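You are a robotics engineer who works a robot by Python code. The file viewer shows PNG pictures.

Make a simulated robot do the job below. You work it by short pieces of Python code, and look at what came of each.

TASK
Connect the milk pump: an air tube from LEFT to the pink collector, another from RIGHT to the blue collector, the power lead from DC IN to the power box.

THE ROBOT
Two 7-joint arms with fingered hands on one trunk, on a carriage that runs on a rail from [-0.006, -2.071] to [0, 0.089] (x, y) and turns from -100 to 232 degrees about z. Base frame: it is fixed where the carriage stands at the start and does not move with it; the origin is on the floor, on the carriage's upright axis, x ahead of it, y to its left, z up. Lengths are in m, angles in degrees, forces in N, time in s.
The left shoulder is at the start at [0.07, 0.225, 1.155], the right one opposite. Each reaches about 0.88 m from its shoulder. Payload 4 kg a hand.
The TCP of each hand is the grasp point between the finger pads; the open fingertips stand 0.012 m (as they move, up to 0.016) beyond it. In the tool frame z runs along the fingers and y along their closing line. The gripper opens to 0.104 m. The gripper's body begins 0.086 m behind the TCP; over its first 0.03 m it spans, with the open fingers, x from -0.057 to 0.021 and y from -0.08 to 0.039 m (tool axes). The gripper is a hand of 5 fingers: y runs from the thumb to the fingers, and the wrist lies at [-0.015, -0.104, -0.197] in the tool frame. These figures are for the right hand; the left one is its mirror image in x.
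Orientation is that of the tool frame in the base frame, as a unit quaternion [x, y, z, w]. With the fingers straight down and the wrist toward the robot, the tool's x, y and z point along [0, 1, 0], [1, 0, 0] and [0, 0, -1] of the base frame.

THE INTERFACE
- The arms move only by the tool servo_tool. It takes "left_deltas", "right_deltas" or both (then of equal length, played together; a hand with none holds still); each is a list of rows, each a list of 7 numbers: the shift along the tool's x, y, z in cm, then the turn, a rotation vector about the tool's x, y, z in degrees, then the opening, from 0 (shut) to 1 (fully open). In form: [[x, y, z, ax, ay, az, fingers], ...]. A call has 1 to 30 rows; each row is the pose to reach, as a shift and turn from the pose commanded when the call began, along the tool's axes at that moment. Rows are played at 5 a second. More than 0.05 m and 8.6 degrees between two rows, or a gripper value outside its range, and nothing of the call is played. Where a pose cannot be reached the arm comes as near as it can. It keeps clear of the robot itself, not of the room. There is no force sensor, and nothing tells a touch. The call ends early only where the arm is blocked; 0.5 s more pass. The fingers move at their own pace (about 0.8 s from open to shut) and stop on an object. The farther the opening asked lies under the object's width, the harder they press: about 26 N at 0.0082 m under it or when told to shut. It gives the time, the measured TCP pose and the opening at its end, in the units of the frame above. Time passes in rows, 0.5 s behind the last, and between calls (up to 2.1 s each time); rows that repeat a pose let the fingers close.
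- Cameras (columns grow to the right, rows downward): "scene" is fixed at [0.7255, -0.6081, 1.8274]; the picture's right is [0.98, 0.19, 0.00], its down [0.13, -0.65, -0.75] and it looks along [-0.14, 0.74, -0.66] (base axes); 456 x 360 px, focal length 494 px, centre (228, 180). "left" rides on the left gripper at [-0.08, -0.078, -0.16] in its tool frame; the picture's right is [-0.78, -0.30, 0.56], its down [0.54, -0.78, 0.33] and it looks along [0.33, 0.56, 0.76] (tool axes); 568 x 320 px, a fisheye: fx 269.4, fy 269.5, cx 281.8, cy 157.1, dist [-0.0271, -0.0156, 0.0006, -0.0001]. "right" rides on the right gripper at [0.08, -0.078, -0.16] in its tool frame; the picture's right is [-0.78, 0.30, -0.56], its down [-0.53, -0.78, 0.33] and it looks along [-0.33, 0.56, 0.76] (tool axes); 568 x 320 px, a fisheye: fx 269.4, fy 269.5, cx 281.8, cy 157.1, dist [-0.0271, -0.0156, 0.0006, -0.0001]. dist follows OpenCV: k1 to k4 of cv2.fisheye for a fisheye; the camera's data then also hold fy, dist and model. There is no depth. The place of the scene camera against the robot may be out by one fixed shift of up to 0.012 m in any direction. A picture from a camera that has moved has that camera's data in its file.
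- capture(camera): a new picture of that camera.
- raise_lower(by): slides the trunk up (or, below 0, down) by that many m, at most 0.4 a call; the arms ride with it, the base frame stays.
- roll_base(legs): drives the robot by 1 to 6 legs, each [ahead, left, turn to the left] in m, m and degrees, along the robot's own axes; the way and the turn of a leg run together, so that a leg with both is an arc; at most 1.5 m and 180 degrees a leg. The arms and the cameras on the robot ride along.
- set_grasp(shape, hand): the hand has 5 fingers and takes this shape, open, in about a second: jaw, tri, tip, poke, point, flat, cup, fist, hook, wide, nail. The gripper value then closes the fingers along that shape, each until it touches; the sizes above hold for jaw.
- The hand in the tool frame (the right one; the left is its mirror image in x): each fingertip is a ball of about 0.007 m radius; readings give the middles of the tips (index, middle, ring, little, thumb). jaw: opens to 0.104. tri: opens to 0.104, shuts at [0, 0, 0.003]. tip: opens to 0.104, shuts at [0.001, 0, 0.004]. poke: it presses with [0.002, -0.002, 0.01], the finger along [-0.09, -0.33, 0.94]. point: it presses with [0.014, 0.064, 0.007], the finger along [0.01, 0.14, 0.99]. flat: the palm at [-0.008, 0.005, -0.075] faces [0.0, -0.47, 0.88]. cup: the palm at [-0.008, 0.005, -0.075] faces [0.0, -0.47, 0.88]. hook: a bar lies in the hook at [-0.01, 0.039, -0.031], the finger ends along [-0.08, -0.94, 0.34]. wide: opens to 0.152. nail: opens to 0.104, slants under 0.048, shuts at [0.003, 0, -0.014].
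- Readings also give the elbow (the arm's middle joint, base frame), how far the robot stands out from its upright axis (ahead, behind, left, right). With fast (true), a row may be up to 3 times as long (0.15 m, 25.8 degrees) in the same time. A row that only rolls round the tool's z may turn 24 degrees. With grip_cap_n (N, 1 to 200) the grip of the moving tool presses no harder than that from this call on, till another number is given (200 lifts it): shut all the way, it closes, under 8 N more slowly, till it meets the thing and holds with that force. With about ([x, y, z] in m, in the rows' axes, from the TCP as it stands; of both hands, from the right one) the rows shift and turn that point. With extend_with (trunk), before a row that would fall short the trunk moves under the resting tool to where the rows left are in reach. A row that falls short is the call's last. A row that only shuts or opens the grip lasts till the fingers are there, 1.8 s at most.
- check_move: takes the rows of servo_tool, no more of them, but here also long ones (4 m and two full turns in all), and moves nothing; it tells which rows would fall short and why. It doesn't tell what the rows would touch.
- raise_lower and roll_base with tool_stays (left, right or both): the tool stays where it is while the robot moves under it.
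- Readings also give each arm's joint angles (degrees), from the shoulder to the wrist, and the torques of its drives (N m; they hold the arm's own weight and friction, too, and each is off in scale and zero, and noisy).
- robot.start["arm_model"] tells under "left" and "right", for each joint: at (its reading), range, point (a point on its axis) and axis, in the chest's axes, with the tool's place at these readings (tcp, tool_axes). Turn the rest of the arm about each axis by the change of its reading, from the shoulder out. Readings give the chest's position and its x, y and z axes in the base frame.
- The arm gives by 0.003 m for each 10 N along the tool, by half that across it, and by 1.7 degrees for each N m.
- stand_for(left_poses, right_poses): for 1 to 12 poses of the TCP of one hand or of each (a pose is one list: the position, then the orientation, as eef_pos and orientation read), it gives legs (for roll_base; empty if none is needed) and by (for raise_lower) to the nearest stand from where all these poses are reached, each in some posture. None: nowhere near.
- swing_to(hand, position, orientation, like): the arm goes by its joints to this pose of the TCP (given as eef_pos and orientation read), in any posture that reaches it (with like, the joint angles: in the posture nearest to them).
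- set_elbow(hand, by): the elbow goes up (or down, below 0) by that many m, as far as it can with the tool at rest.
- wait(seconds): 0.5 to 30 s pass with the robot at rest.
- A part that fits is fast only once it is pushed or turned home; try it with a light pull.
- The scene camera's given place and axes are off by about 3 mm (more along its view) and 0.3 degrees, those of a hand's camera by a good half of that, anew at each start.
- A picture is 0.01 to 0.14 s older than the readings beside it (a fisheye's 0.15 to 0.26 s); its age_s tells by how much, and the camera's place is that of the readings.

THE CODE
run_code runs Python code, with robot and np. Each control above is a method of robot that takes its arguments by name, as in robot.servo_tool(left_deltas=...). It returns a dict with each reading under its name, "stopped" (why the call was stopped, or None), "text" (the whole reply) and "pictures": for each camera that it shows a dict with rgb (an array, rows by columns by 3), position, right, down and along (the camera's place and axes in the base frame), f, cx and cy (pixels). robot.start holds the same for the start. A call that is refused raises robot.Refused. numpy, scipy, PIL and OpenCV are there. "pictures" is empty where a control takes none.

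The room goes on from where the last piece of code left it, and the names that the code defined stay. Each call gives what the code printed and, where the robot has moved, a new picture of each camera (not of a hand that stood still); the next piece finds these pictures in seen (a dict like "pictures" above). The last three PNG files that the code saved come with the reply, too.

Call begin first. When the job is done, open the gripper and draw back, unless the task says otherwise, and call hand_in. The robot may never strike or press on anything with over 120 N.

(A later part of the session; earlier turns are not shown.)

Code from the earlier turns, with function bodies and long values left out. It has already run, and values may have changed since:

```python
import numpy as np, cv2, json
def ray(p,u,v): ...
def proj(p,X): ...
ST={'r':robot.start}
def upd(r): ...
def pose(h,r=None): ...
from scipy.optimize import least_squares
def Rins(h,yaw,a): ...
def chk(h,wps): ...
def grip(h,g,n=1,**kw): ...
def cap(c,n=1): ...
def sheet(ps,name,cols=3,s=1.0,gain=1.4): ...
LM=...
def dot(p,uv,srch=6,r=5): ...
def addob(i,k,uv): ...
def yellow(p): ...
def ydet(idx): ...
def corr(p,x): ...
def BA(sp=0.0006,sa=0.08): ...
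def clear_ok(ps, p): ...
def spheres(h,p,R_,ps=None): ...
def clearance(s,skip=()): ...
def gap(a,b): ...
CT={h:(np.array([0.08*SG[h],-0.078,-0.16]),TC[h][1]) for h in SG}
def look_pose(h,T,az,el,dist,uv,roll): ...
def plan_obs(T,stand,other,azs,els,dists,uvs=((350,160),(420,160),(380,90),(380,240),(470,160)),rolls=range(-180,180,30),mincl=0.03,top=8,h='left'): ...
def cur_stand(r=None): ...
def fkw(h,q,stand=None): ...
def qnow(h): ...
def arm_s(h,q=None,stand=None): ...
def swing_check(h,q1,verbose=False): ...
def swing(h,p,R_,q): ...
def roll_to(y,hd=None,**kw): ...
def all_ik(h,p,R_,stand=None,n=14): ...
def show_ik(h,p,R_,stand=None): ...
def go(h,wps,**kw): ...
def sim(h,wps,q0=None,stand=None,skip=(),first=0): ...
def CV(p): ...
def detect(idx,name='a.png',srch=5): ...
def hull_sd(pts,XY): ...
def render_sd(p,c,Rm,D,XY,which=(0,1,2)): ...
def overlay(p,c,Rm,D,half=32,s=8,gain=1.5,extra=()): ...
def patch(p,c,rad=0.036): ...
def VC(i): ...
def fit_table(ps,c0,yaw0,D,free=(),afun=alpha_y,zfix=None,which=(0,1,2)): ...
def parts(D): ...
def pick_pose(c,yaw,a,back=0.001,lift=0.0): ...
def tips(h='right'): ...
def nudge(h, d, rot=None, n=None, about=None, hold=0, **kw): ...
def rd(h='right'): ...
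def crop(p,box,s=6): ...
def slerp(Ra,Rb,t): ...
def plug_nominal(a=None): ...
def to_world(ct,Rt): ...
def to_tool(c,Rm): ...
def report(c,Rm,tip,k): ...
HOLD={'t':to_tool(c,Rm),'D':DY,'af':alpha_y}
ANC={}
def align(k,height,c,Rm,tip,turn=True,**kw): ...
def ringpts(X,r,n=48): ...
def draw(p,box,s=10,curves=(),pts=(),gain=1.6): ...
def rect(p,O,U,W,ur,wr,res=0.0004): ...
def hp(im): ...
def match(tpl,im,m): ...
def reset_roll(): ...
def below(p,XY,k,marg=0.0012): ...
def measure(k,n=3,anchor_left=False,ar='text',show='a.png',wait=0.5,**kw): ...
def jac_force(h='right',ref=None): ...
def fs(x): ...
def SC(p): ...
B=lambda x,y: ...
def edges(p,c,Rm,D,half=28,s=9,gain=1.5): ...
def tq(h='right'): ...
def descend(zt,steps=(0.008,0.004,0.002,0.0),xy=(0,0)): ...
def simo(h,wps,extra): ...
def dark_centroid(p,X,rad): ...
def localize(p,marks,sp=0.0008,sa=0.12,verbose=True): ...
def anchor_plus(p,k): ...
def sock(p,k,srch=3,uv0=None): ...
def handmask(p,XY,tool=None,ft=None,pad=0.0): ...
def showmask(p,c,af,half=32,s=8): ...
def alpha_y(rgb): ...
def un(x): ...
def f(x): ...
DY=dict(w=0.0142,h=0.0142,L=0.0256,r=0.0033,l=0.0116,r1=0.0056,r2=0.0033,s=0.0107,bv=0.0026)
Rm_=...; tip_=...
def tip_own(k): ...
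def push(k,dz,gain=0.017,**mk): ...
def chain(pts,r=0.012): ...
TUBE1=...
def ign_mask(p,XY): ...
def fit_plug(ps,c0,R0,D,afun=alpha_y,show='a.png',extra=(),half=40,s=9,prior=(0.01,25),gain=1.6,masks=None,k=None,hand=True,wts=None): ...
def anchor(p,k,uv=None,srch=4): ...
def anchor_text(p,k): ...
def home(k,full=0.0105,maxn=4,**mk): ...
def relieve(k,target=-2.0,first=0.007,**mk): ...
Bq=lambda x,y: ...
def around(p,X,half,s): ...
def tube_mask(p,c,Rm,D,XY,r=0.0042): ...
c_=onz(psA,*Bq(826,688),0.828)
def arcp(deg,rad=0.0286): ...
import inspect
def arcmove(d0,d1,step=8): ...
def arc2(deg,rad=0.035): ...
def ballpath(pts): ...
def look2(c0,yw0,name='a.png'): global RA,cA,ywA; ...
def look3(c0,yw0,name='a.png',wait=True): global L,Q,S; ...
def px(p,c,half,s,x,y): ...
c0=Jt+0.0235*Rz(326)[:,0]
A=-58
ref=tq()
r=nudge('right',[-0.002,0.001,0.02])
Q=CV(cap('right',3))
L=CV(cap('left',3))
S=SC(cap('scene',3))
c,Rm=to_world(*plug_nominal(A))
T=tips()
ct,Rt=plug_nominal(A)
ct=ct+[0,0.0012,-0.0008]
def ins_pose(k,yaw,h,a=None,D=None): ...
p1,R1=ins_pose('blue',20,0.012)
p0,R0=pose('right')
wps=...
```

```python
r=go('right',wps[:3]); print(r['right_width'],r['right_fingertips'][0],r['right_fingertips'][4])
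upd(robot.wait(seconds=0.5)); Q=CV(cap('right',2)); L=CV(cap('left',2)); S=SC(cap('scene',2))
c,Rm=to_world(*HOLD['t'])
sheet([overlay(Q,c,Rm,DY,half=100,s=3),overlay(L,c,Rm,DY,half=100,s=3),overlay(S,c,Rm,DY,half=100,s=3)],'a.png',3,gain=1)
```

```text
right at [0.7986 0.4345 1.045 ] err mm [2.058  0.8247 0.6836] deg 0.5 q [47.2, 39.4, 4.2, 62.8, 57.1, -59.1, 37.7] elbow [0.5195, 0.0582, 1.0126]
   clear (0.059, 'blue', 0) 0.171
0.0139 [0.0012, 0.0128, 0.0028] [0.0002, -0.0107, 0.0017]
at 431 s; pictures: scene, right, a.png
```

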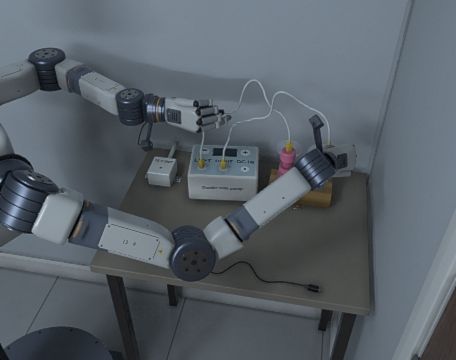

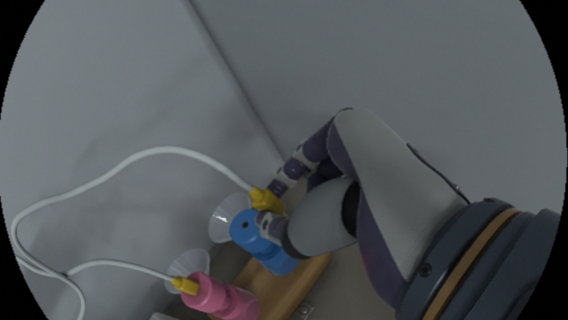

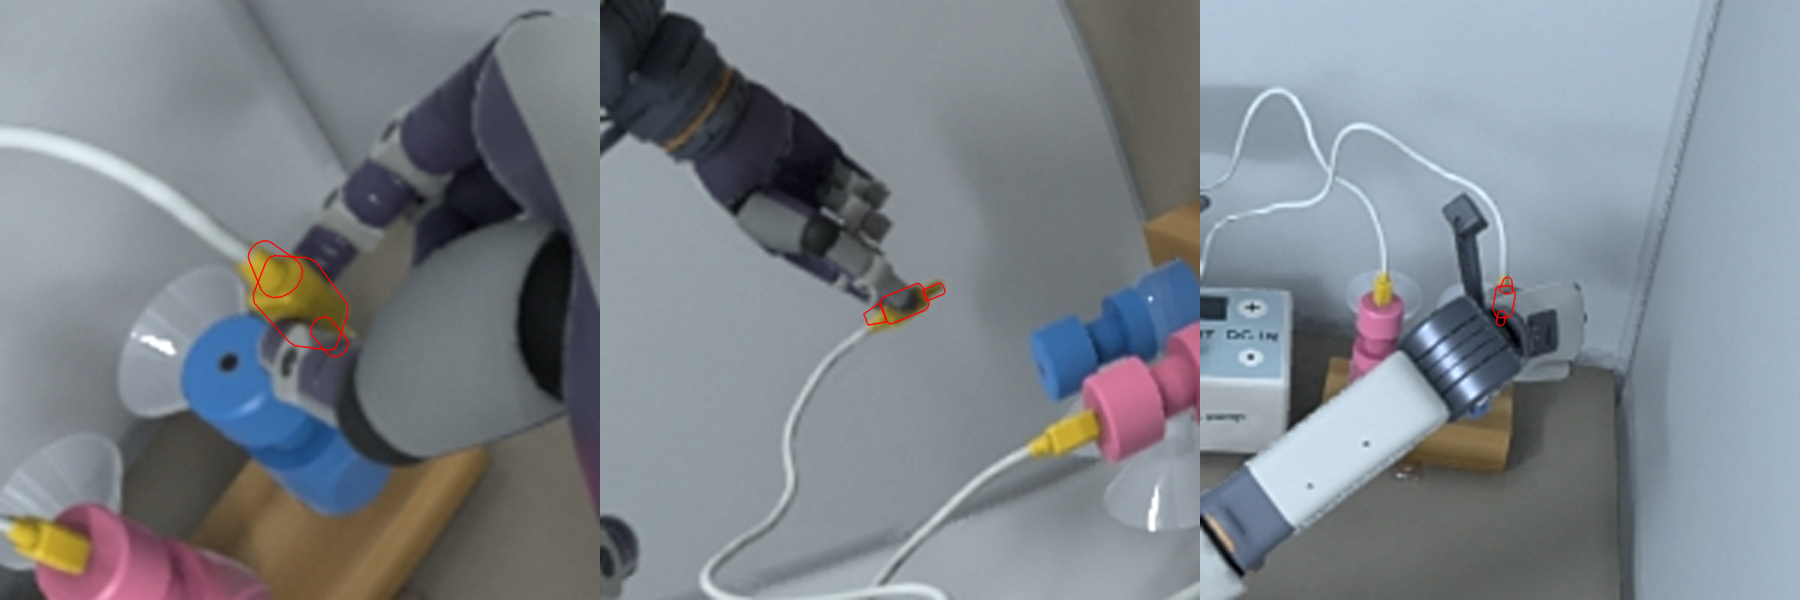

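```python
r=go('right',[(p1+[0,0,0.004],R1)]); print(r['right_width'])
MK=dict(ar='dot',half=40,s=9)
try:
    c,Rm,tip=measure('blue',anchor_left=True,**MK)
except AssertionError as e:
    print(e); c,Rm,tip=measure('blue',ar=None,wait=0,half=40,s=9)
print(HOLD['cost'])
```

```text
right at [0.7785 0.4934 1.0226] err mm [-3.042  -0.2753 -0.7164] deg 0.12 q [50.8, 33.3, 0.2, 57.5, 52.4, -53.5, 37.8] elbow [0.5081, 0.0969, 1.0151]
   clear (0.018, 'blue', 1) 0.134
0.0139
  anchor left blue [443.58 168.4 ] shift mm [ 0.09 -0.16  0.14]
  anchor right blue [284.38 231.95] shift mm [6.11 0.33 1.31]
anchor shift too large
tip - socket mm [ 1.53 -1.02 14.24] lean x,y deg [ 6.6 -4.4] | in tool [-1.   3.2  4.4] [-0.899  0.082  0.43 ]
64.87232743077307
at 433 s; pictures: scene, right, a.png
```

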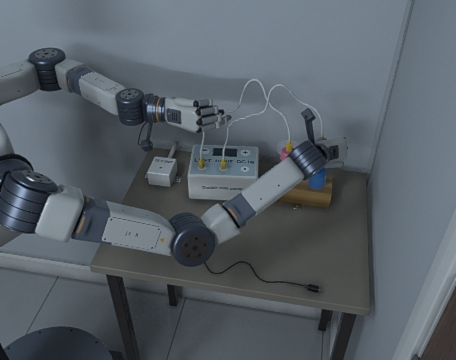

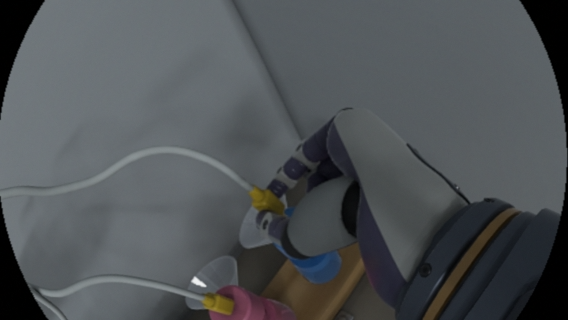

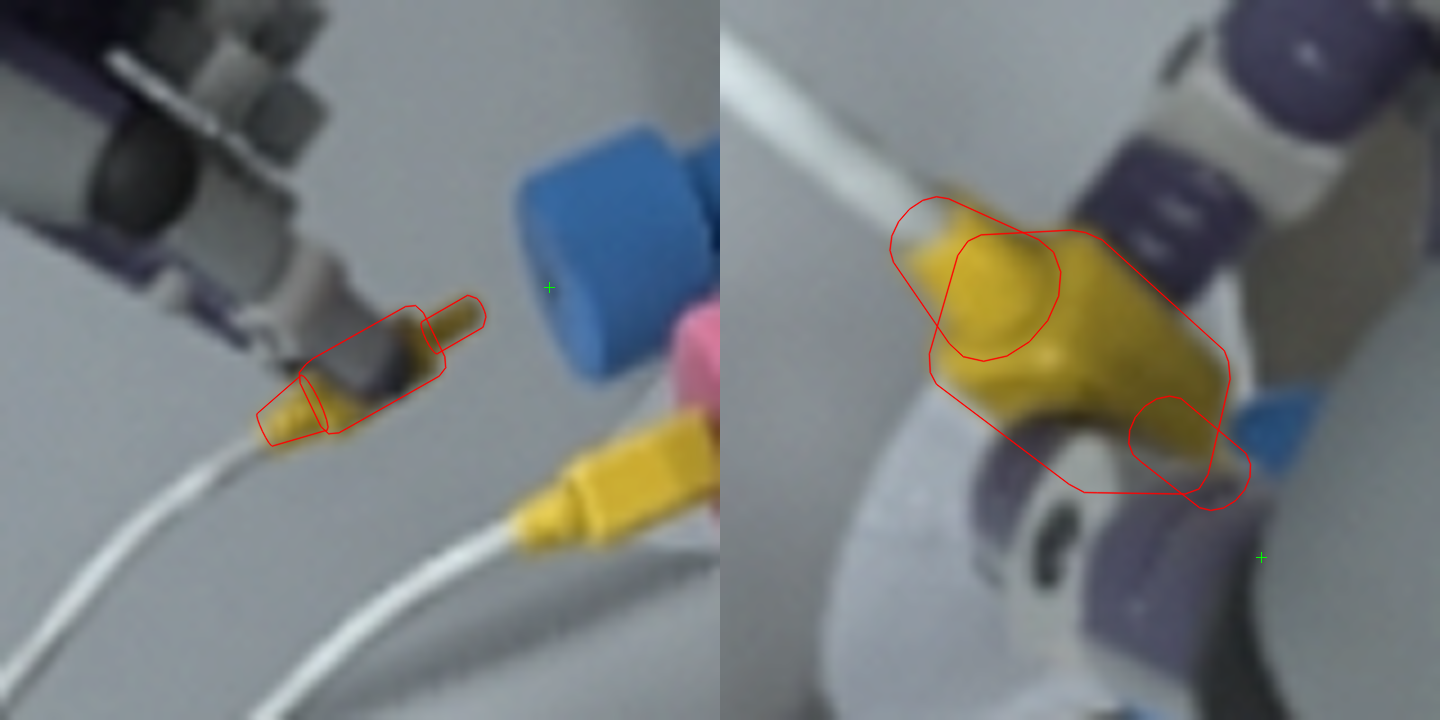

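```python
V1=HOLD['last'][3]; 
TUBE2=None
oth=np.vstack([arm_s('right'),TUBE1])
res=plan_obs(LM['blue']+[0,0,.01],cur_stand(),oth,(218,226,234),(22,30,38),(0.32,0.40,0.48),uvs=((440,170),(380,160)),rolls=range(70,171,25),mincl=0.03,top=14)
def occl(C,T,s):
    d=(C-T); n=np.linalg.norm(d); d/=n; t=np.clip((s[:,:3]-T)@d,0.03,n); return np.round(np.linalg.norm(s[:,:3]-T-t[:,None]*d,axis=1)-s[:,3],3)
for r in res[:14]:
    C=r[9]+r[10]@CT['left'][0]; print(r[1:4],occl(C,LM['blue']+[0,0,.008],arm_s('right'))[1:].min())
print(qnow('left'))
```

```text
43 218 22 0.48 (380, 160) 70 (0.134, 'wallY', 6) 0.095 [ 91. -15. -82.  80.  18. -66.  40.] [0.545 0.38  1.149]
41 218 30 0.48 (440, 170) 70 (0.149, 'wallY', 6) 0.12 [103. -17. -83.  71.  24. -61.  42.] [0.562 0.403 1.226]
40 218 30 0.48 (380, 160) 70 (0.157, 'wallY', 6) 0.102 [105. -18. -86.  66.  42. -58.  36.] [0.564 0.395 1.184]
39 218 22 0.48 (440, 170) 95 (0.154, 'wallY', 6) 0.1 [ 97. -19. -82.  76.  14. -59.  19.] [0.57  0.355 1.209]
38 218 22 0.48 (380, 160) 95 (0.163, 'wallY', 6) 0.1 [100. -20. -85.  71.  32. -60.  16.] [0.566 0.363 1.166]
36 218 22 0.4 (440, 170) 70 (0.156, 'wallY', 6) 0.066 [ 87. -20. -82.  64.  -2. -54.  45.] [0.596 0.43  1.162]
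(218, 22, 0.48) 0.028
(218, 30, 0.48) 0.025
(218, 30, 0.48) 0.025
(218, 22, 0.48) 0.028
(218, 22, 0.48) 0.028
(218, 22, 0.4) 0.028
[ 87.7   0.2 -88.8  91.4  -1.6 -31.7  10. ]
at 433 s; pictures: none, as the robot has not moved
```

```python
res=plan_obs(LM['blue']+[0,0,.01],cur_stand(),oth,(224,232,240),(22,32,42),(0.36,0.46),uvs=((470,170),(430,100),(430,230)),rolls=range(20,121,25),mincl=0.03,top=0)
for r in res[:25]:
    C=r[9]+r[10]@CT['left'][0]; print(round(r[0]),r[1:9],occl(C,LM['blue']+[0,0,.008],arm_s('right'))[1:].min())
res2=plan_obs(LM['blue']+[0,0,.01],cur_stand(),oth,(172,180,188),(11,20),(0.40,0.48),uvs=((470,170),(430,100),(380,170)),rolls=range(60,181,25),mincl=0.03,top=8)
```

```text
38 (224, 22, 0.46, (430, 230), 45, (0.162, 'wallY', 6), np.float64(0.079), array([ 79., -20., -81.,  77., -19., -72.,  71.])) 0.025
65 180 20 0.48 (430, 100) 135 (0.068, 'wallY', 6) 0.075 [ 109.    8. -104.   79.   -1.    5.    9.] [0.515 0.474 1.214]
65 188 11 0.48 (470, 170) 60 (0.064, 'wallY', 1) 0.062 [ 57.  10. -55.  87.  -6.  -8.  28.] [0.466 0.539 1.144]
64 180 20 0.48 (430, 100) 160 (0.065, 'wallY', 6) 0.088 [ 107.    8. -101.   85.  -58.    7.   40.] [0.508 0.426 1.194]
63 188 20 0.48 (470, 170) 135 (0.075, 'wallY', 6) 0.115 [ 108.    5. -100.   83.  -26.    7.   39.] [0.519 0.393 1.205]
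62 180 11 0.48 (430, 100) 160 (0.055, 'wallY', 6) 0.065 [  72.   12.  -71.   94. -109.   21.   54.] [0.48  0.426 1.149]
62 188 20 0.48 (470, 170) 85 (0.071, 'wallY', 6) 0.074 [ 73.   4. -57.  81.  62. -20. -49.] [0.509 0.498 1.216]
61 188 11 0.48 (470, 170) 85 (0.052, 'wallY', 6) 0.067 [ 72.  14. -71.  89. -38.  -5.  54.] [0.477 0.493 1.171]
60 180 20 0.48 (470, 170) 160 (0.067, 'wallY', 6) 0.098 [  80.    4.  -64.   81.   99.  -49. -141.] [0.494 0.391 1.169]
at 433 s; pictures: none, as the robot has not moved
```

```python
c,Rm,tip=HOLD['last'][:3]
yt=pose('right')[1][:,1]; d=Rm[:,0]-yt*(Rm[:,0]@yt)*0.6; d/=np.linalg.norm(d)
Rm2=Rm.copy(); Rm2[:,0]=d
align('blue',0.005,c,Rm2,tip-yt*0.0015)
upd(robot.wait(seconds=0.5))
VA=anchor(cap('left',3),'blue',srch=2); Q=CV(cap('right',3))
T_=LM['blue']+[0,0,.01]
pa,Ra=look_pose('left',T_,218,24,0.48,(420,170),85)
pb,Rb=look_pose('left',T_,180,20,0.48,(430,120),145)
sim('left',[(pa,Ra)]); sim('left',[(pa,Ra),(pb,Rb)]); simo('left',[(pa,Ra),(pb,Rb)],TUBE1)
print(ST['r']['right_width'])
```

```text
shift [-0.1  1.5 -9.2] turn [5.4 4.  0. ]
  anchor left blue [443.64 168.94] shift mm [ 0.36 -0.99 -0.06]
sim: clear (0.084, 'wallY', 6) gap 0.115 margin 4 err 0.0 q [ 93. -19. -77.  75.  16. -62.  21.]
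sim: clear (0.074, 'wallY', 6) gap 0.115 margin 4 err 0.0 q [ 116.    5. -113.   80.   27.   10.  -20.]
  gap to tubes 0.076
0.0131
at 435 s; pictures: scene, right
```

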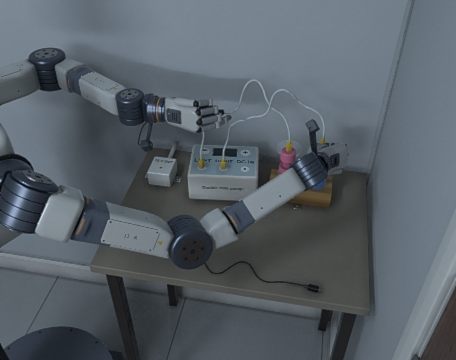

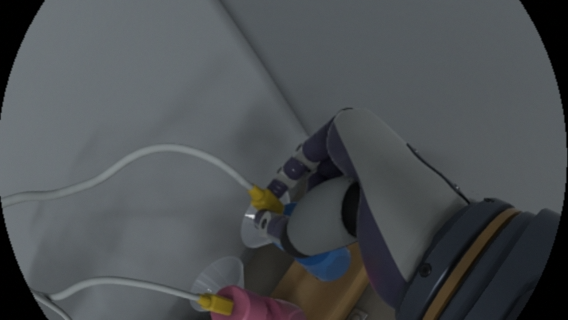

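```python
pa,Ra=look_pose('left',T_,217,24,0.48,(420,170),85)
go('left',[(pa,Ra)]); upd(robot.wait(seconds=0.5)); pB=cap('left',4)
go('left',[(pb,Rb)]); upd(robot.wait(seconds=0.5)); pC=cap('left',4); Q=CV(cap('right',3))
print(ST['r']['right_width'],ST['r']['right_fingertips'][0],ST['r']['right_fingertips'][4])
VB=anchor(pB,'blue',srch=3); VC_=anchor(pC,'blue',srch=3)
c0,R0=to_world(*HOLD['t'])
c,Rm,tip=fit_plug([VA,VB,VC_],c0,R0,DY,extra=[LM['blue']],show='a.png',k='blue',half=28,s=10); report(c,Rm,tip,'blue'); print(HOLD['cost'])
c_,Rm_,tip_=fit_plug([VA,VB,VC_,Q],c0,R0,DY,extra=[LM['blue']],show='b.png',k='blue',half=28,s=7); report(c_,Rm_,tip_,'blue'); print(HOLD['cost'])
```

```text
left at [0.5628 0.3767 1.1987] err mm [-0.4103  0.5593  0.3675] deg 0.17 q [101.9, -16.0, -86.4, 75.6, 23.1, -57.0, 31.5] elbow [0.0975, 0.4264, 1.2435]
   clear (0.145, 'wallY', 6) 0.123
left at [0.5152 0.4484 1.1999] err mm [0.2736 0.2473 2.1679] deg 0.37 q [114.1, 5.5, -109.9, 80.0, 10.2, 8.5, -5.0] elbow [-0.0153, 0.491, 1.3064]
   clear (0.082, 'wallY', 6) 0.213
0.0129 [0.0005, 0.0127, 0.0024] [-0.0002, -0.0111, 0.0031]
  anchor left blue [421.32 169.03] shift mm [-2.25 -1.29 -5.73]
Traceback (most recent call last):
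  File "code136", line 5, in <module>
    VB=anchor(pB,'blue',srch=3); VC_=anchor(pC,'blue',srch=3)
  File "code83", line 6, in anchor
    assert np.linalg.norm(e)<0.006,'anchor shift too large'
           ^^^^^^^^^^^^^^^^^^^^^^^
AssertionError: anchor shift too large
at 441 s; pictures: scene, left
```

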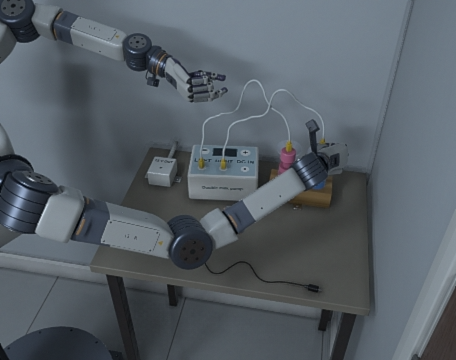

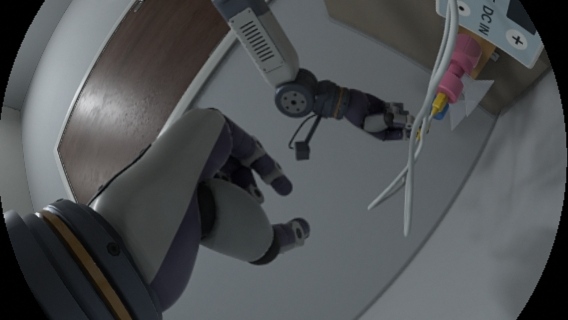

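```python
c0,R0=to_world(*HOLD['t'])
sheet([overlay(x,c0,None,DY,half=28,s=10,extra=[LM['blue']],gain=2) for x in (VA,CV(pB),CV(pC))],'a.png',3,gain=1)
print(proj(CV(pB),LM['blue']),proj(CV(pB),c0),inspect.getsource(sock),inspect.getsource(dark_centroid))
```

```text
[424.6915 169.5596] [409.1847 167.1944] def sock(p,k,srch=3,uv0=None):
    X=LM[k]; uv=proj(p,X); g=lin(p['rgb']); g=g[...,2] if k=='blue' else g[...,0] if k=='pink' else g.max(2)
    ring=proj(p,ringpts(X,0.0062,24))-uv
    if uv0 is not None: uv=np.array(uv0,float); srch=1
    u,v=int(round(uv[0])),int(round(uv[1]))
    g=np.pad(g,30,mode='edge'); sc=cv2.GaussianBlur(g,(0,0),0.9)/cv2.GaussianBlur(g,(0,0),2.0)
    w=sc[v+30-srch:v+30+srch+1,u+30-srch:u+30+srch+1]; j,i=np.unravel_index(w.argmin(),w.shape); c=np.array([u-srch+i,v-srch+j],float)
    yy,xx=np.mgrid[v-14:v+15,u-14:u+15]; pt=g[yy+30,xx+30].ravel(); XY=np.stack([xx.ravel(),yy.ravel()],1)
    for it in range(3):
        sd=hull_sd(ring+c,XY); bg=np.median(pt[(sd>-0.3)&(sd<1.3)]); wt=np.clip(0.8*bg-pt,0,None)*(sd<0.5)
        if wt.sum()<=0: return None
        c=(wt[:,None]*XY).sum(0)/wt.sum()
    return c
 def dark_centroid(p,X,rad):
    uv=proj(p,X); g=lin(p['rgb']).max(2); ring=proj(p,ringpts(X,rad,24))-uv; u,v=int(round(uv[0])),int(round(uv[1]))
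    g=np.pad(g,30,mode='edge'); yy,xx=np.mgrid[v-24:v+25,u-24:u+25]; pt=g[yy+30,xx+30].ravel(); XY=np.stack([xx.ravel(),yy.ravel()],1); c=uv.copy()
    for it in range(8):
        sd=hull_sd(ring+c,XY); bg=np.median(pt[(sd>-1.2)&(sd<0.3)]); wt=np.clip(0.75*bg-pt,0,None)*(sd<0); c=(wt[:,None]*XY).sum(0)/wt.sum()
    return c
at 441 s; pictures: a.png
```

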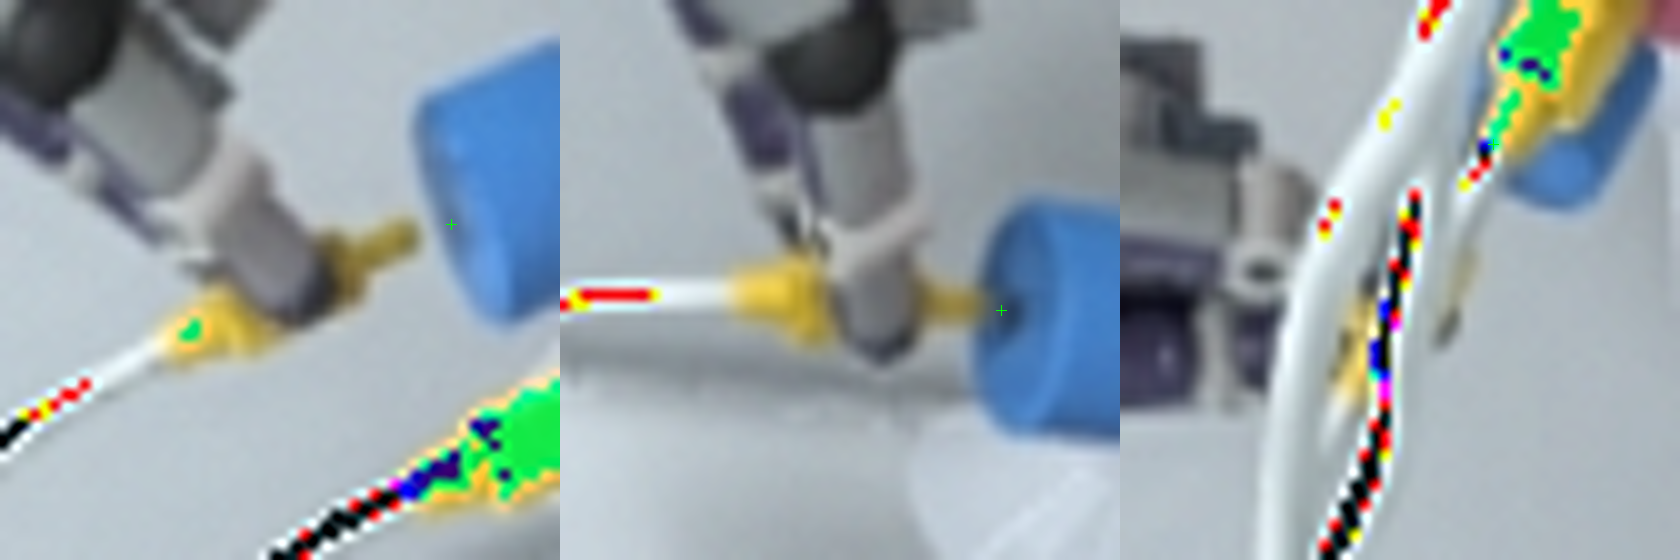

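```python
res2=plan_obs(T_,cur_stand(),oth,(168,171),(20,26),(0.42,0.48),uvs=((430,120),(380,120)),rolls=(130,145,160,175),mincl=0.03,top=8)
for r in res2[:6]: sim('left',[(r[9],r[10])])
```

```text
51 171 20 0.48 (430, 120) 160 (0.04, 'wallY', 5) 0.063 [ 88.   8. -75.  72. -59.  39.  18.] [0.501 0.467 1.183]
50 171 20 0.48 (430, 120) 175 (0.04, 'wallY', 5) 0.059 [ 78.   7. -62.  77. -81.  50.  14.] [0.491 0.448 1.162]
49 171 26 0.48 (430, 120) 175 (0.043, 'wallY', 5) 0.073 [ 97.   5. -82.  68. -56.  44.  10.] [0.51  0.445 1.19 ]
47 171 26 0.48 (380, 120) 175 (0.044, 'wallY', 5) 0.044 [ 93.   2. -76.  67. -80.  45.  26.] [0.529 0.476 1.183]
46 171 26 0.48 (430, 120) 160 (0.043, 'wallY', 5) 0.072 [ 93.   2. -73.  62. -61.  48.  22.] [0.523 0.463 1.21 ]
46 171 20 0.48 (380, 120) 160 (0.041, 'wallY', 5) 0.035 [ 85.   5. -70.  70. -83.  41.  35.] [0.518 0.496 1.169]
43 171 26 0.48 (430, 120) 145 (0.039, 'wallY', 4) 0.066 [101.   1. -85.  55. -39.  43.  24.] [0.533 0.487 1.224]
43 171 26 0.48 (380, 120) 160 (0.044, 'wallY', 5) 0.041 [ 92.  -1. -71.  60. -78.  48.  35.] [0.537 0.493 1.195]
sim: clear (0.04, 'wallY', 5) gap 0.217 margin 29 err 0.0 q [ 108.    8. -106.   72.   -4.   28.  -15.]
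sim: clear (0.04, 'wallY', 5) gap 0.216 margin 29 err 0.0 q [ 108.    9. -107.   77.  -13.   26.  -22.]
sim: clear (0.043, 'wallY', 5) gap 0.214 margin 26 err 0.0 q [ 114.    3. -110.   68.  -12.   34.  -13.]
sim: clear (0.044, 'wallY', 5) gap 0.21 margin 22 err 0.0 q [ 118.   -1. -117.   67.  -12.   25.   -7.]
sim: clear (0.043, 'wallY', 5) gap 0.213 margin 24 err 0.0 q [ 114.    1. -111.   62.   -3.   36.   -6.]
sim: clear (0.041, 'wallY', 5) gap 0.217 margin 27 err 0.0 q [ 113.    4. -115.   70.   -1.   19.   -9.]
at 441 s; pictures: none, as the robot has not moved
```

```python
pc,Rc_=look_pose('left',T_,171,24,0.48,(430,120),165)
sim('left',[(pc,Rc_)]); simo('left',[(pc,Rc_)],TUBE1)
go('left',[(pc,Rc_)]); upd(robot.wait(seconds=0.5)); pC=cap('left',4); Q=CV(cap('right',3))
print(ST['r']['right_width'],ST['r']['right_fingertips'][0],ST['r']['right_fingertips'][4])
sheet([overlay(x,c0,None,DY,half=28,s=10,extra=[LM['blue']],gain=1.7) for x in (VA,CV(pB),CV(pC))],'a.png',3,gain=1)
```

```text
sim: clear (0.042, 'wallY', 5) gap 0.214 margin 27 err 0.0 q [ 112.    4. -109.   68.   -7.   32.  -11.]
  gap to tubes 0.07
left at [0.5112 0.4585 1.1947] err mm [-0.1454  0.8565 -0.3636] deg 0.52 q [114.3, 3.4, -112.5, 67.2, 0.0, 33.3, -15.5] elbow [-0.0055, 0.4842, 1.3129]
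   clear (0.039, 'wallY', 5) 0.222
0.0123 [0.001, 0.0128, 0.0032] [-0.0001, -0.0114, 0.0016]
at 443 s; pictures: scene, left, a.png
```

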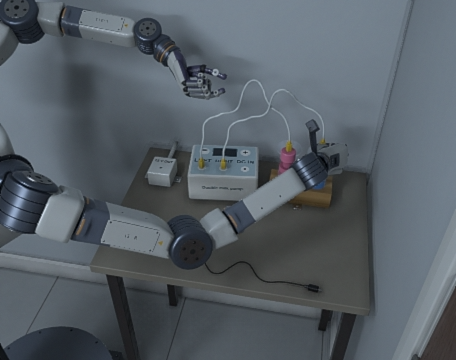

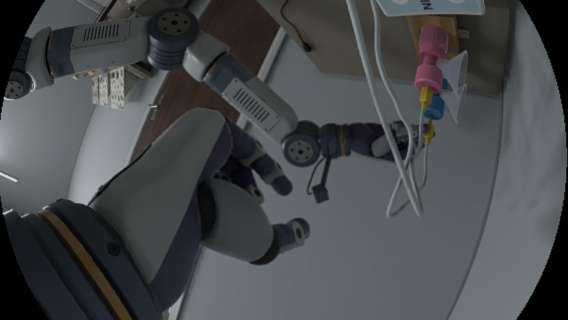

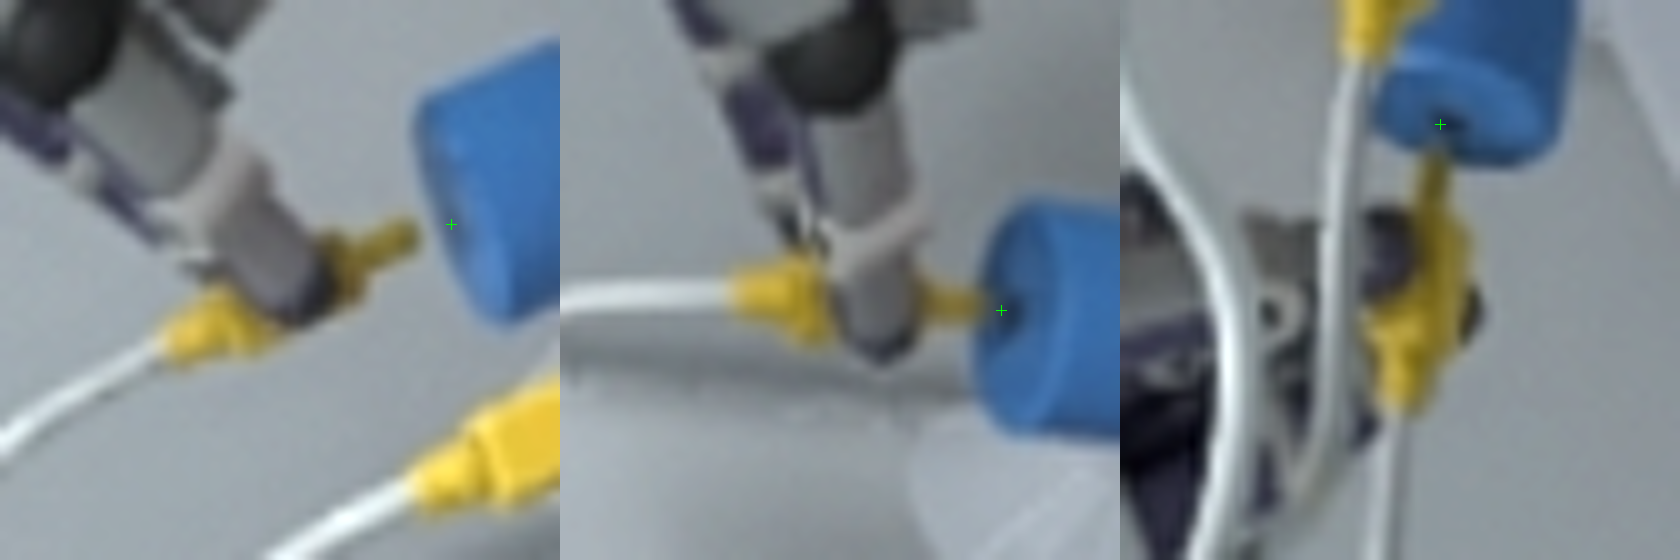

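```python
def fit_cap(p,k='blue',r=0.0192,show=None):
    q=CV(p) if 'anch' not in p else p
    a=q['rgb'].astype(np.float32); s=(a[...,2]-a[...,0])/(a[...,2]+8); al=np.clip((s-0.14)/(0.52-0.14),0,1)
    uv=proj(q,LM[k]); yy,xx=np.mgrid[int(uv[1])-20:int(uv[1])+21,int(uv[0])-20:int(uv[0])+21]; XY=np.stack([xx.ravel(),yy.ravel()],1).astype(float); A_=al[yy,xx].ravel()
    yel=cv2.dilate((alpha_y(q['rgb'])>0.1).astype(np.uint8),np.ones((3,3)))[yy,xx].ravel()>0
    def hull(x):
        rr=x[2]/1000; pts=np.vstack([ringpts(LM[k],rr-0.002,24),ringpts(LM[k]-[0,0,0.002],rr,24),ringpts(LM[k]-[0,0,0.04],rr,24)]); return proj(q,pts)+x[:2]
    ax=proj(q,LM[k]-[0,0,0.02])-uv; n=np.linalg.norm(ax); ax/=n
    keep=((XY-uv)@ax<n*0.8)&~yel&(np.abs(hull_sd(hull(np.array([0,0,r*1000])),XY))<3)
    so=least_squares(lambda x:1/(1+np.exp(np.clip(hull_sd(hull(x),XY[keep])/0.55,-30,30)))-A_[keep],[0.01,0.01,r*1000],loss='soft_l1',f_scale=0.2)
    return uv+so.x[:2],so.x[2]
pA=dict(VA,anch=1)
for nm,p_ in (('A',pA),('B',pB),('C',pC)):
    q=p_ if nm=='A' else CV(p_)
    print(nm,proj(q,LM['blue']),fit_cap(p_),sock(q,'blue',uv0=proj(q,LM['blue'])+[0.6,0.2]))
```

```text
A [443.6593 168.9252] (array([444.5434, 167.8686]), np.float64(20.376319964982173)) [443.6443 168.9388]
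B [424.6915 169.5596] (array([426.052 , 170.0881]), np.float64(20.46700144665117)) [424.4369 169.3259]
C [430.5149 114.9119] (array([432.5514, 114.8912]), np.float64(18.100192525327717)) [431.5053 115.792 ]
at 443 s; pictures: none, as the robot has not moved
```

```python
def anch_q(q,k,uv):
    q=dict(q); o,d=ray(q,*uv); e=(LM[k]-o); e=e-d*(e@d); q['position']=q['position']+e; print('  shift',(e*1000).round(1)); return q
print(dark_centroid(CV(pB),LM['blue'],0.0075),dark_centroid(CV(pC),LM['blue'],0.0075))
VA2=anch_q(VA,'blue',(443.8,168.3)); VB=anch_q(CV(pB),'blue',(425.1,169.95)); VC_=anch_q(CV(pC),'blue',(431.6,115.3))
c0,R0=to_world(*HOLD['t'])
c,Rm,tip=fit_plug([VA2,VB,VC_],c0,R0,DY,extra=[LM['blue']],show='a.png',k='blue',half=28,s=10,wts=[2,2,2]); report(c,Rm,tip,'blue'); print(HOLD['cost'])
c_,Rm_,tip_=fit_plug([VB,VC_],c0,R0,DY,extra=[LM['blue']],show=None,k='blue',wts=[2,2]); report(c_,Rm_,tip_,'blue'); print(HOLD['cost'])
c_,Rm_,tip_=fit_plug([VC_,Q],c0,R0,DY,extra=[LM['blue']],show='b.png',k='blue',half=28,s=10); report(c_,Rm_,tip_,'blue'); print(HOLD['cost'])
```

```text
[425.0017 169.4646] [431.5862 115.7553]
  shift [-0.2  0.9  0.6]
  shift [ 0.6 -0.3  0.8]
  shift [-0.4 -2.1 -0.1]
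tip - socket mm [ 2.32 -0.52  6.62] lean x,y deg [ 5.5 -0.9] | in tool [-0.4  1.5  4.9] [-0.913  0.115  0.391]
66.42491320705932
tip - socket mm [ 2.29 -0.78  5.72] lean x,y deg [ 4.5 -1.5] | in tool [-1.2  1.9  5.1] [-0.917  0.096  0.388]
29.426312220666063
tip - socket mm [-0.71 -0.45  6.44] lean x,y deg [-0.6 -1.5] | in tool [-0.2  1.2  5.3] [-0.908  0.012  0.418]
55.04930351483665
at 443 s; pictures: a.png, b.png
```

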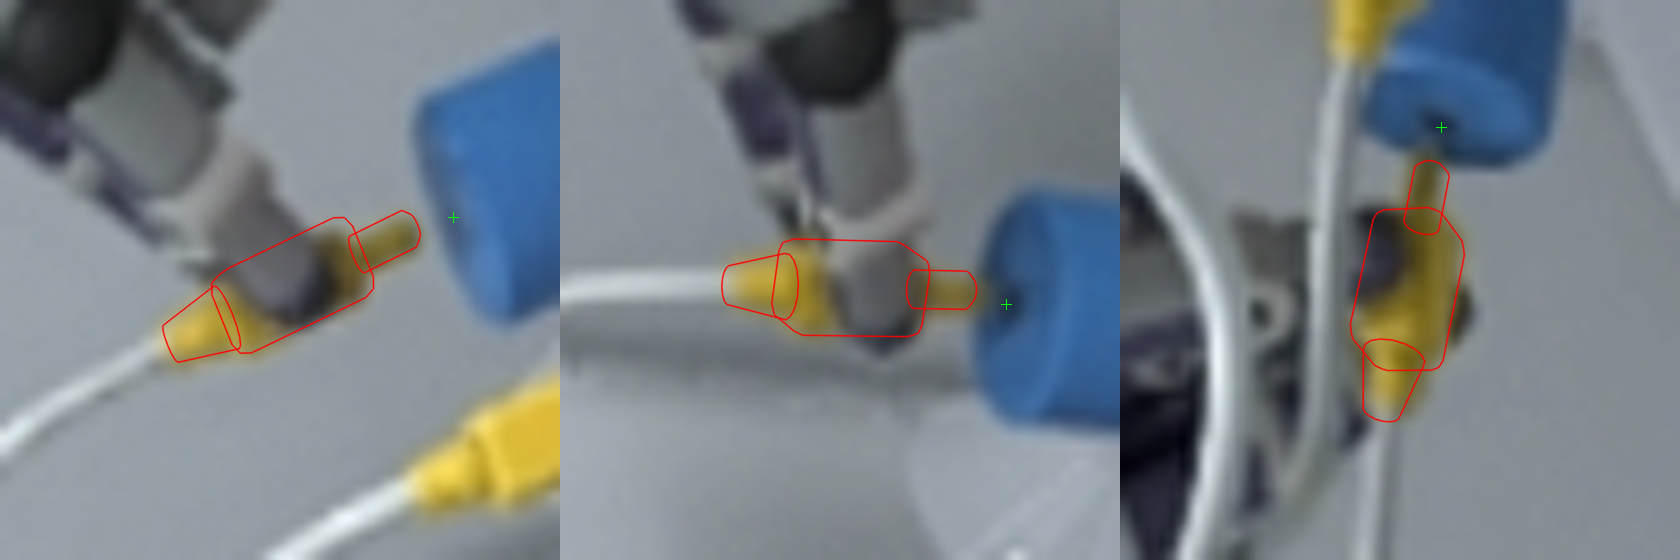

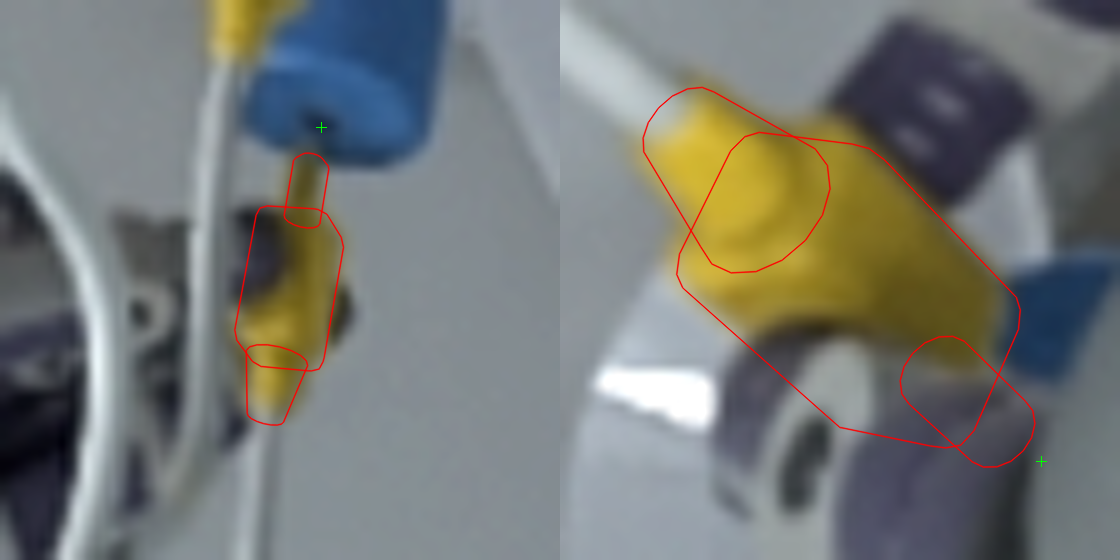

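```python
HOLD['t']=to_tool(c,Rm)
d=np.array([np.radians(4.2),np.radians(-1.2),-1]); d/=np.linalg.norm(d); Rm2=Rm.copy(); Rm2[:,0]=d
align('blue',0.003,c,Rm2,LM['blue']+[0.0021,-0.0006,0.0062])
upd(robot.wait(seconds=0.5)); pC=cap('left',4); VC_=dict(VC_,rgb=pC['rgb']); Q=CV(cap('right',3))
go('left',[(pa,Ra)]); upd(robot.wait(seconds=0.5)); pB=cap('left',4)
print(ST['r']['right_width'],ST['r']['right_fingertips'][0],ST['r']['right_fingertips'][4])
uvB=fit_cap(pB)[0]; print(uvB,dark_centroid(CV(pB),LM['blue'],0.0075),proj(CV(pB),LM['blue']))
VB=anch_q(CV(pB),'blue',uvB+[-0.95,-0.14])
c0,R0=to_world(*HOLD['t'])
c,Rm,tip=fit_plug([VB,VC_],c0,R0,DY,extra=[LM['blue']],show='a.png',k='blue',half=28,s=12,wts=[2,2]); report(c,Rm,tip,'blue'); print(HOLD['cost'])
```

```text
shift [-2.1  0.6 -3.2] turn [1.2 4.2 0. ]
left at [0.5639 0.3755 1.1972] err mm [ 0.6897 -0.6407 -1.1325] deg 0.16 q [101.9, -16.1, -86.1, 75.6, 23.3, -57.2, 31.2] elbow [0.0942, 0.4259, 1.2417]
   clear (0.144, 'wallY', 6) 0.12
0.0123 [0.001, 0.0128, 0.0032] [-0.0001, -0.0114, 0.0016]
[424.6107 171.1489] [423.8737 170.9135] [423.422  170.2427]
  shift [ 1.  -0.9  0.5]
tip - socket mm [ 0.05 -0.56  1.3 ] lean x,y deg [ 0.5 -1. ] | in tool [-0.   1.   5.1] [-0.923  0.095  0.373]
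27.398658731462536
at 449 s; pictures: scene, right, left, a.png
```

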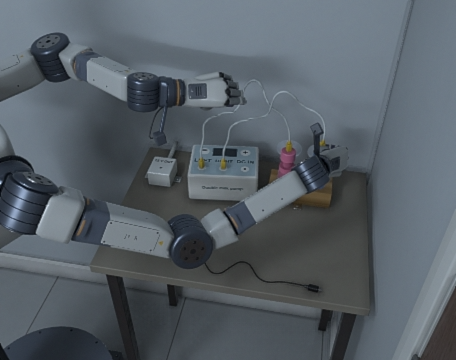

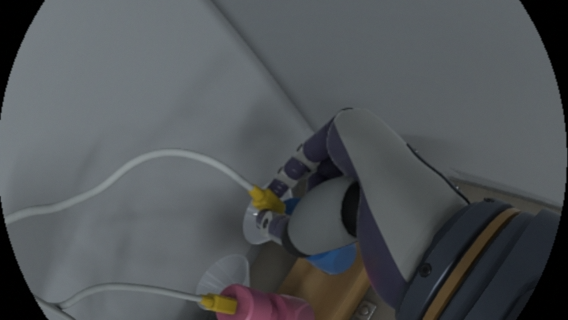

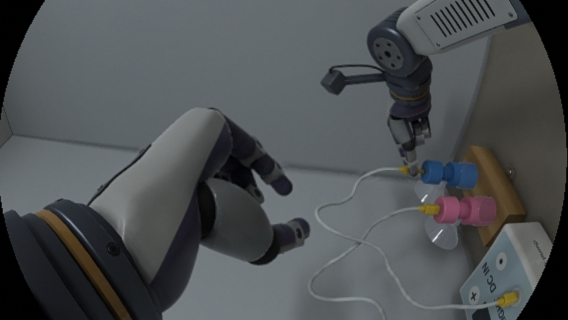

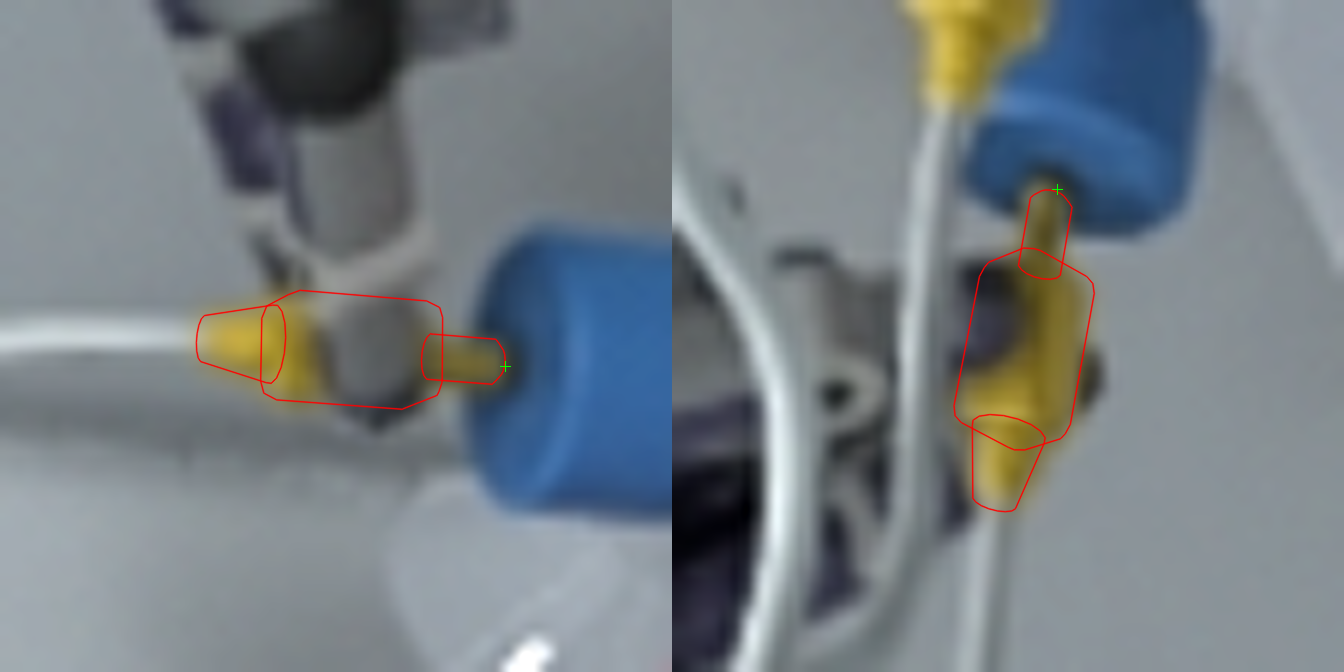

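```python
HOLD['t']=to_tool(c,Rm); ANC['L']=VB; TQ0=tq()
def meas1(k,show=None,wait=0.5,prior=(0.0012,4),half=28,s=10):
    if wait: upd(robot.wait(seconds=wait))
    AL=dict(ANC['L'],rgb=cap('left',3)['rgb'])
    c,Rm,tip=fit_plug([AL],*to_world(*HOLD['t']),HOLD['D'],afun=HOLD['af'],extra=[LM[k]],show=show,k=k,half=half,s=s,wts=[2],prior=prior); report(c,Rm,tip,k)
    HOLD['last']=(c,Rm,tip,AL,None); return overlay(AL,c,Rm,HOLD['D'],half=half,s=s,gain=1.6,extra=[LM[k]]),(LM[k]-tip)[2]
ims=[]
for i,dz in enumerate((0.003,0.003)):
    nudge('right',[0,0.0004 if i==0 else 0,-dz],n=3); F=jac_force(ref=TQ0); im,dep=meas1('blue'); ims.append(im); print('F',F,jac_force(ref=TQ0),'depth',round(dep*1000,1),ST['r']['right_width'])
sheet(ims,'a.png',2,gain=1)
```

```text
tip - socket mm [ 2.04  2.81 -0.68] lean x,y deg [3.  3.5] | in tool [-0.4  1.9  3.5] [-0.892  0.161  0.422]
F [ 1.3  1.8 -0.8] [ 0.8  0.6 -0.4] depth 0.7 0.0123
tip - socket mm [ 0.53  3.24 -1.08] lean x,y deg [2.1 6.5] | in tool [-0.   2.   3.7] [-0.866  0.163  0.474]
F [1.6 1.  1.5] [1.9 1.9 1. ] depth 1.1 0.0129
at 453 s; pictures: scene, right, a.png
```

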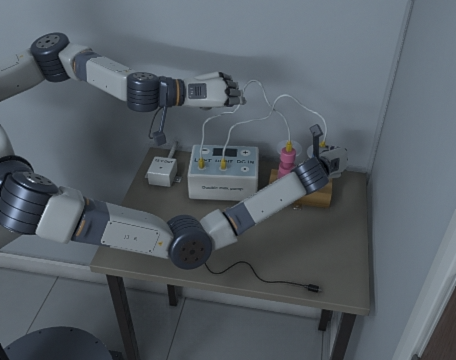

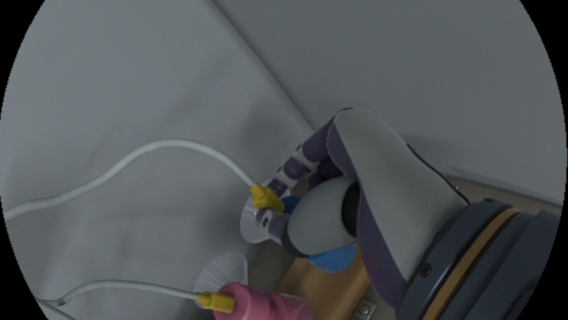

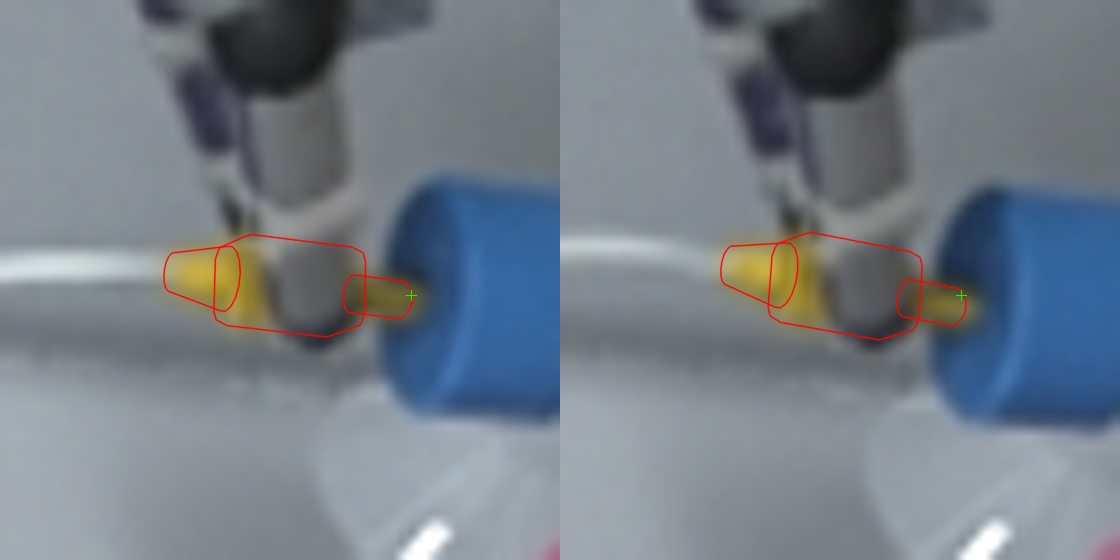

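```python
pB1=cap('left',6)
nudge('right',[0,0,0.002],n=2)
upd(robot.wait(seconds=0.5)); pB2=cap('left',6); Q=CV(cap('right',3))
go('left',[(pc,Rc_)]); upd(robot.wait(seconds=0.5)); pC2=cap('left',6)
print(ST['r']['right_width'],ST['r']['right_fingertips'][0],ST['r']['right_fingertips'][4],jac_force(ref=TQ0))
sheet([around(CV(x),LM['blue']+[0,0,.008],18,15) for x in (pB,pB1,pB2,pC,pC2)]+[around(Q,LM['blue']+[0,0,.03],45,6)],'a.png',3,gain=2.0)
```

```text
left at [0.5097 0.4559 1.1953] err mm [-1.6454 -1.7435  0.2364] deg 0.35 q [113.4, 4.4, -110.7, 69.2, -3.4, 31.1, -13.1] elbow [-0.0084, 0.4904, 1.3063]
   clear (0.045, 'wallY', 5) 0.233
0.0131 [0.0001, 0.0128, 0.0036] [-0.0008, -0.011, 0.0015] [ 1.   1.1 -1.1]
at 459 s; pictures: scene, left, a.png
```

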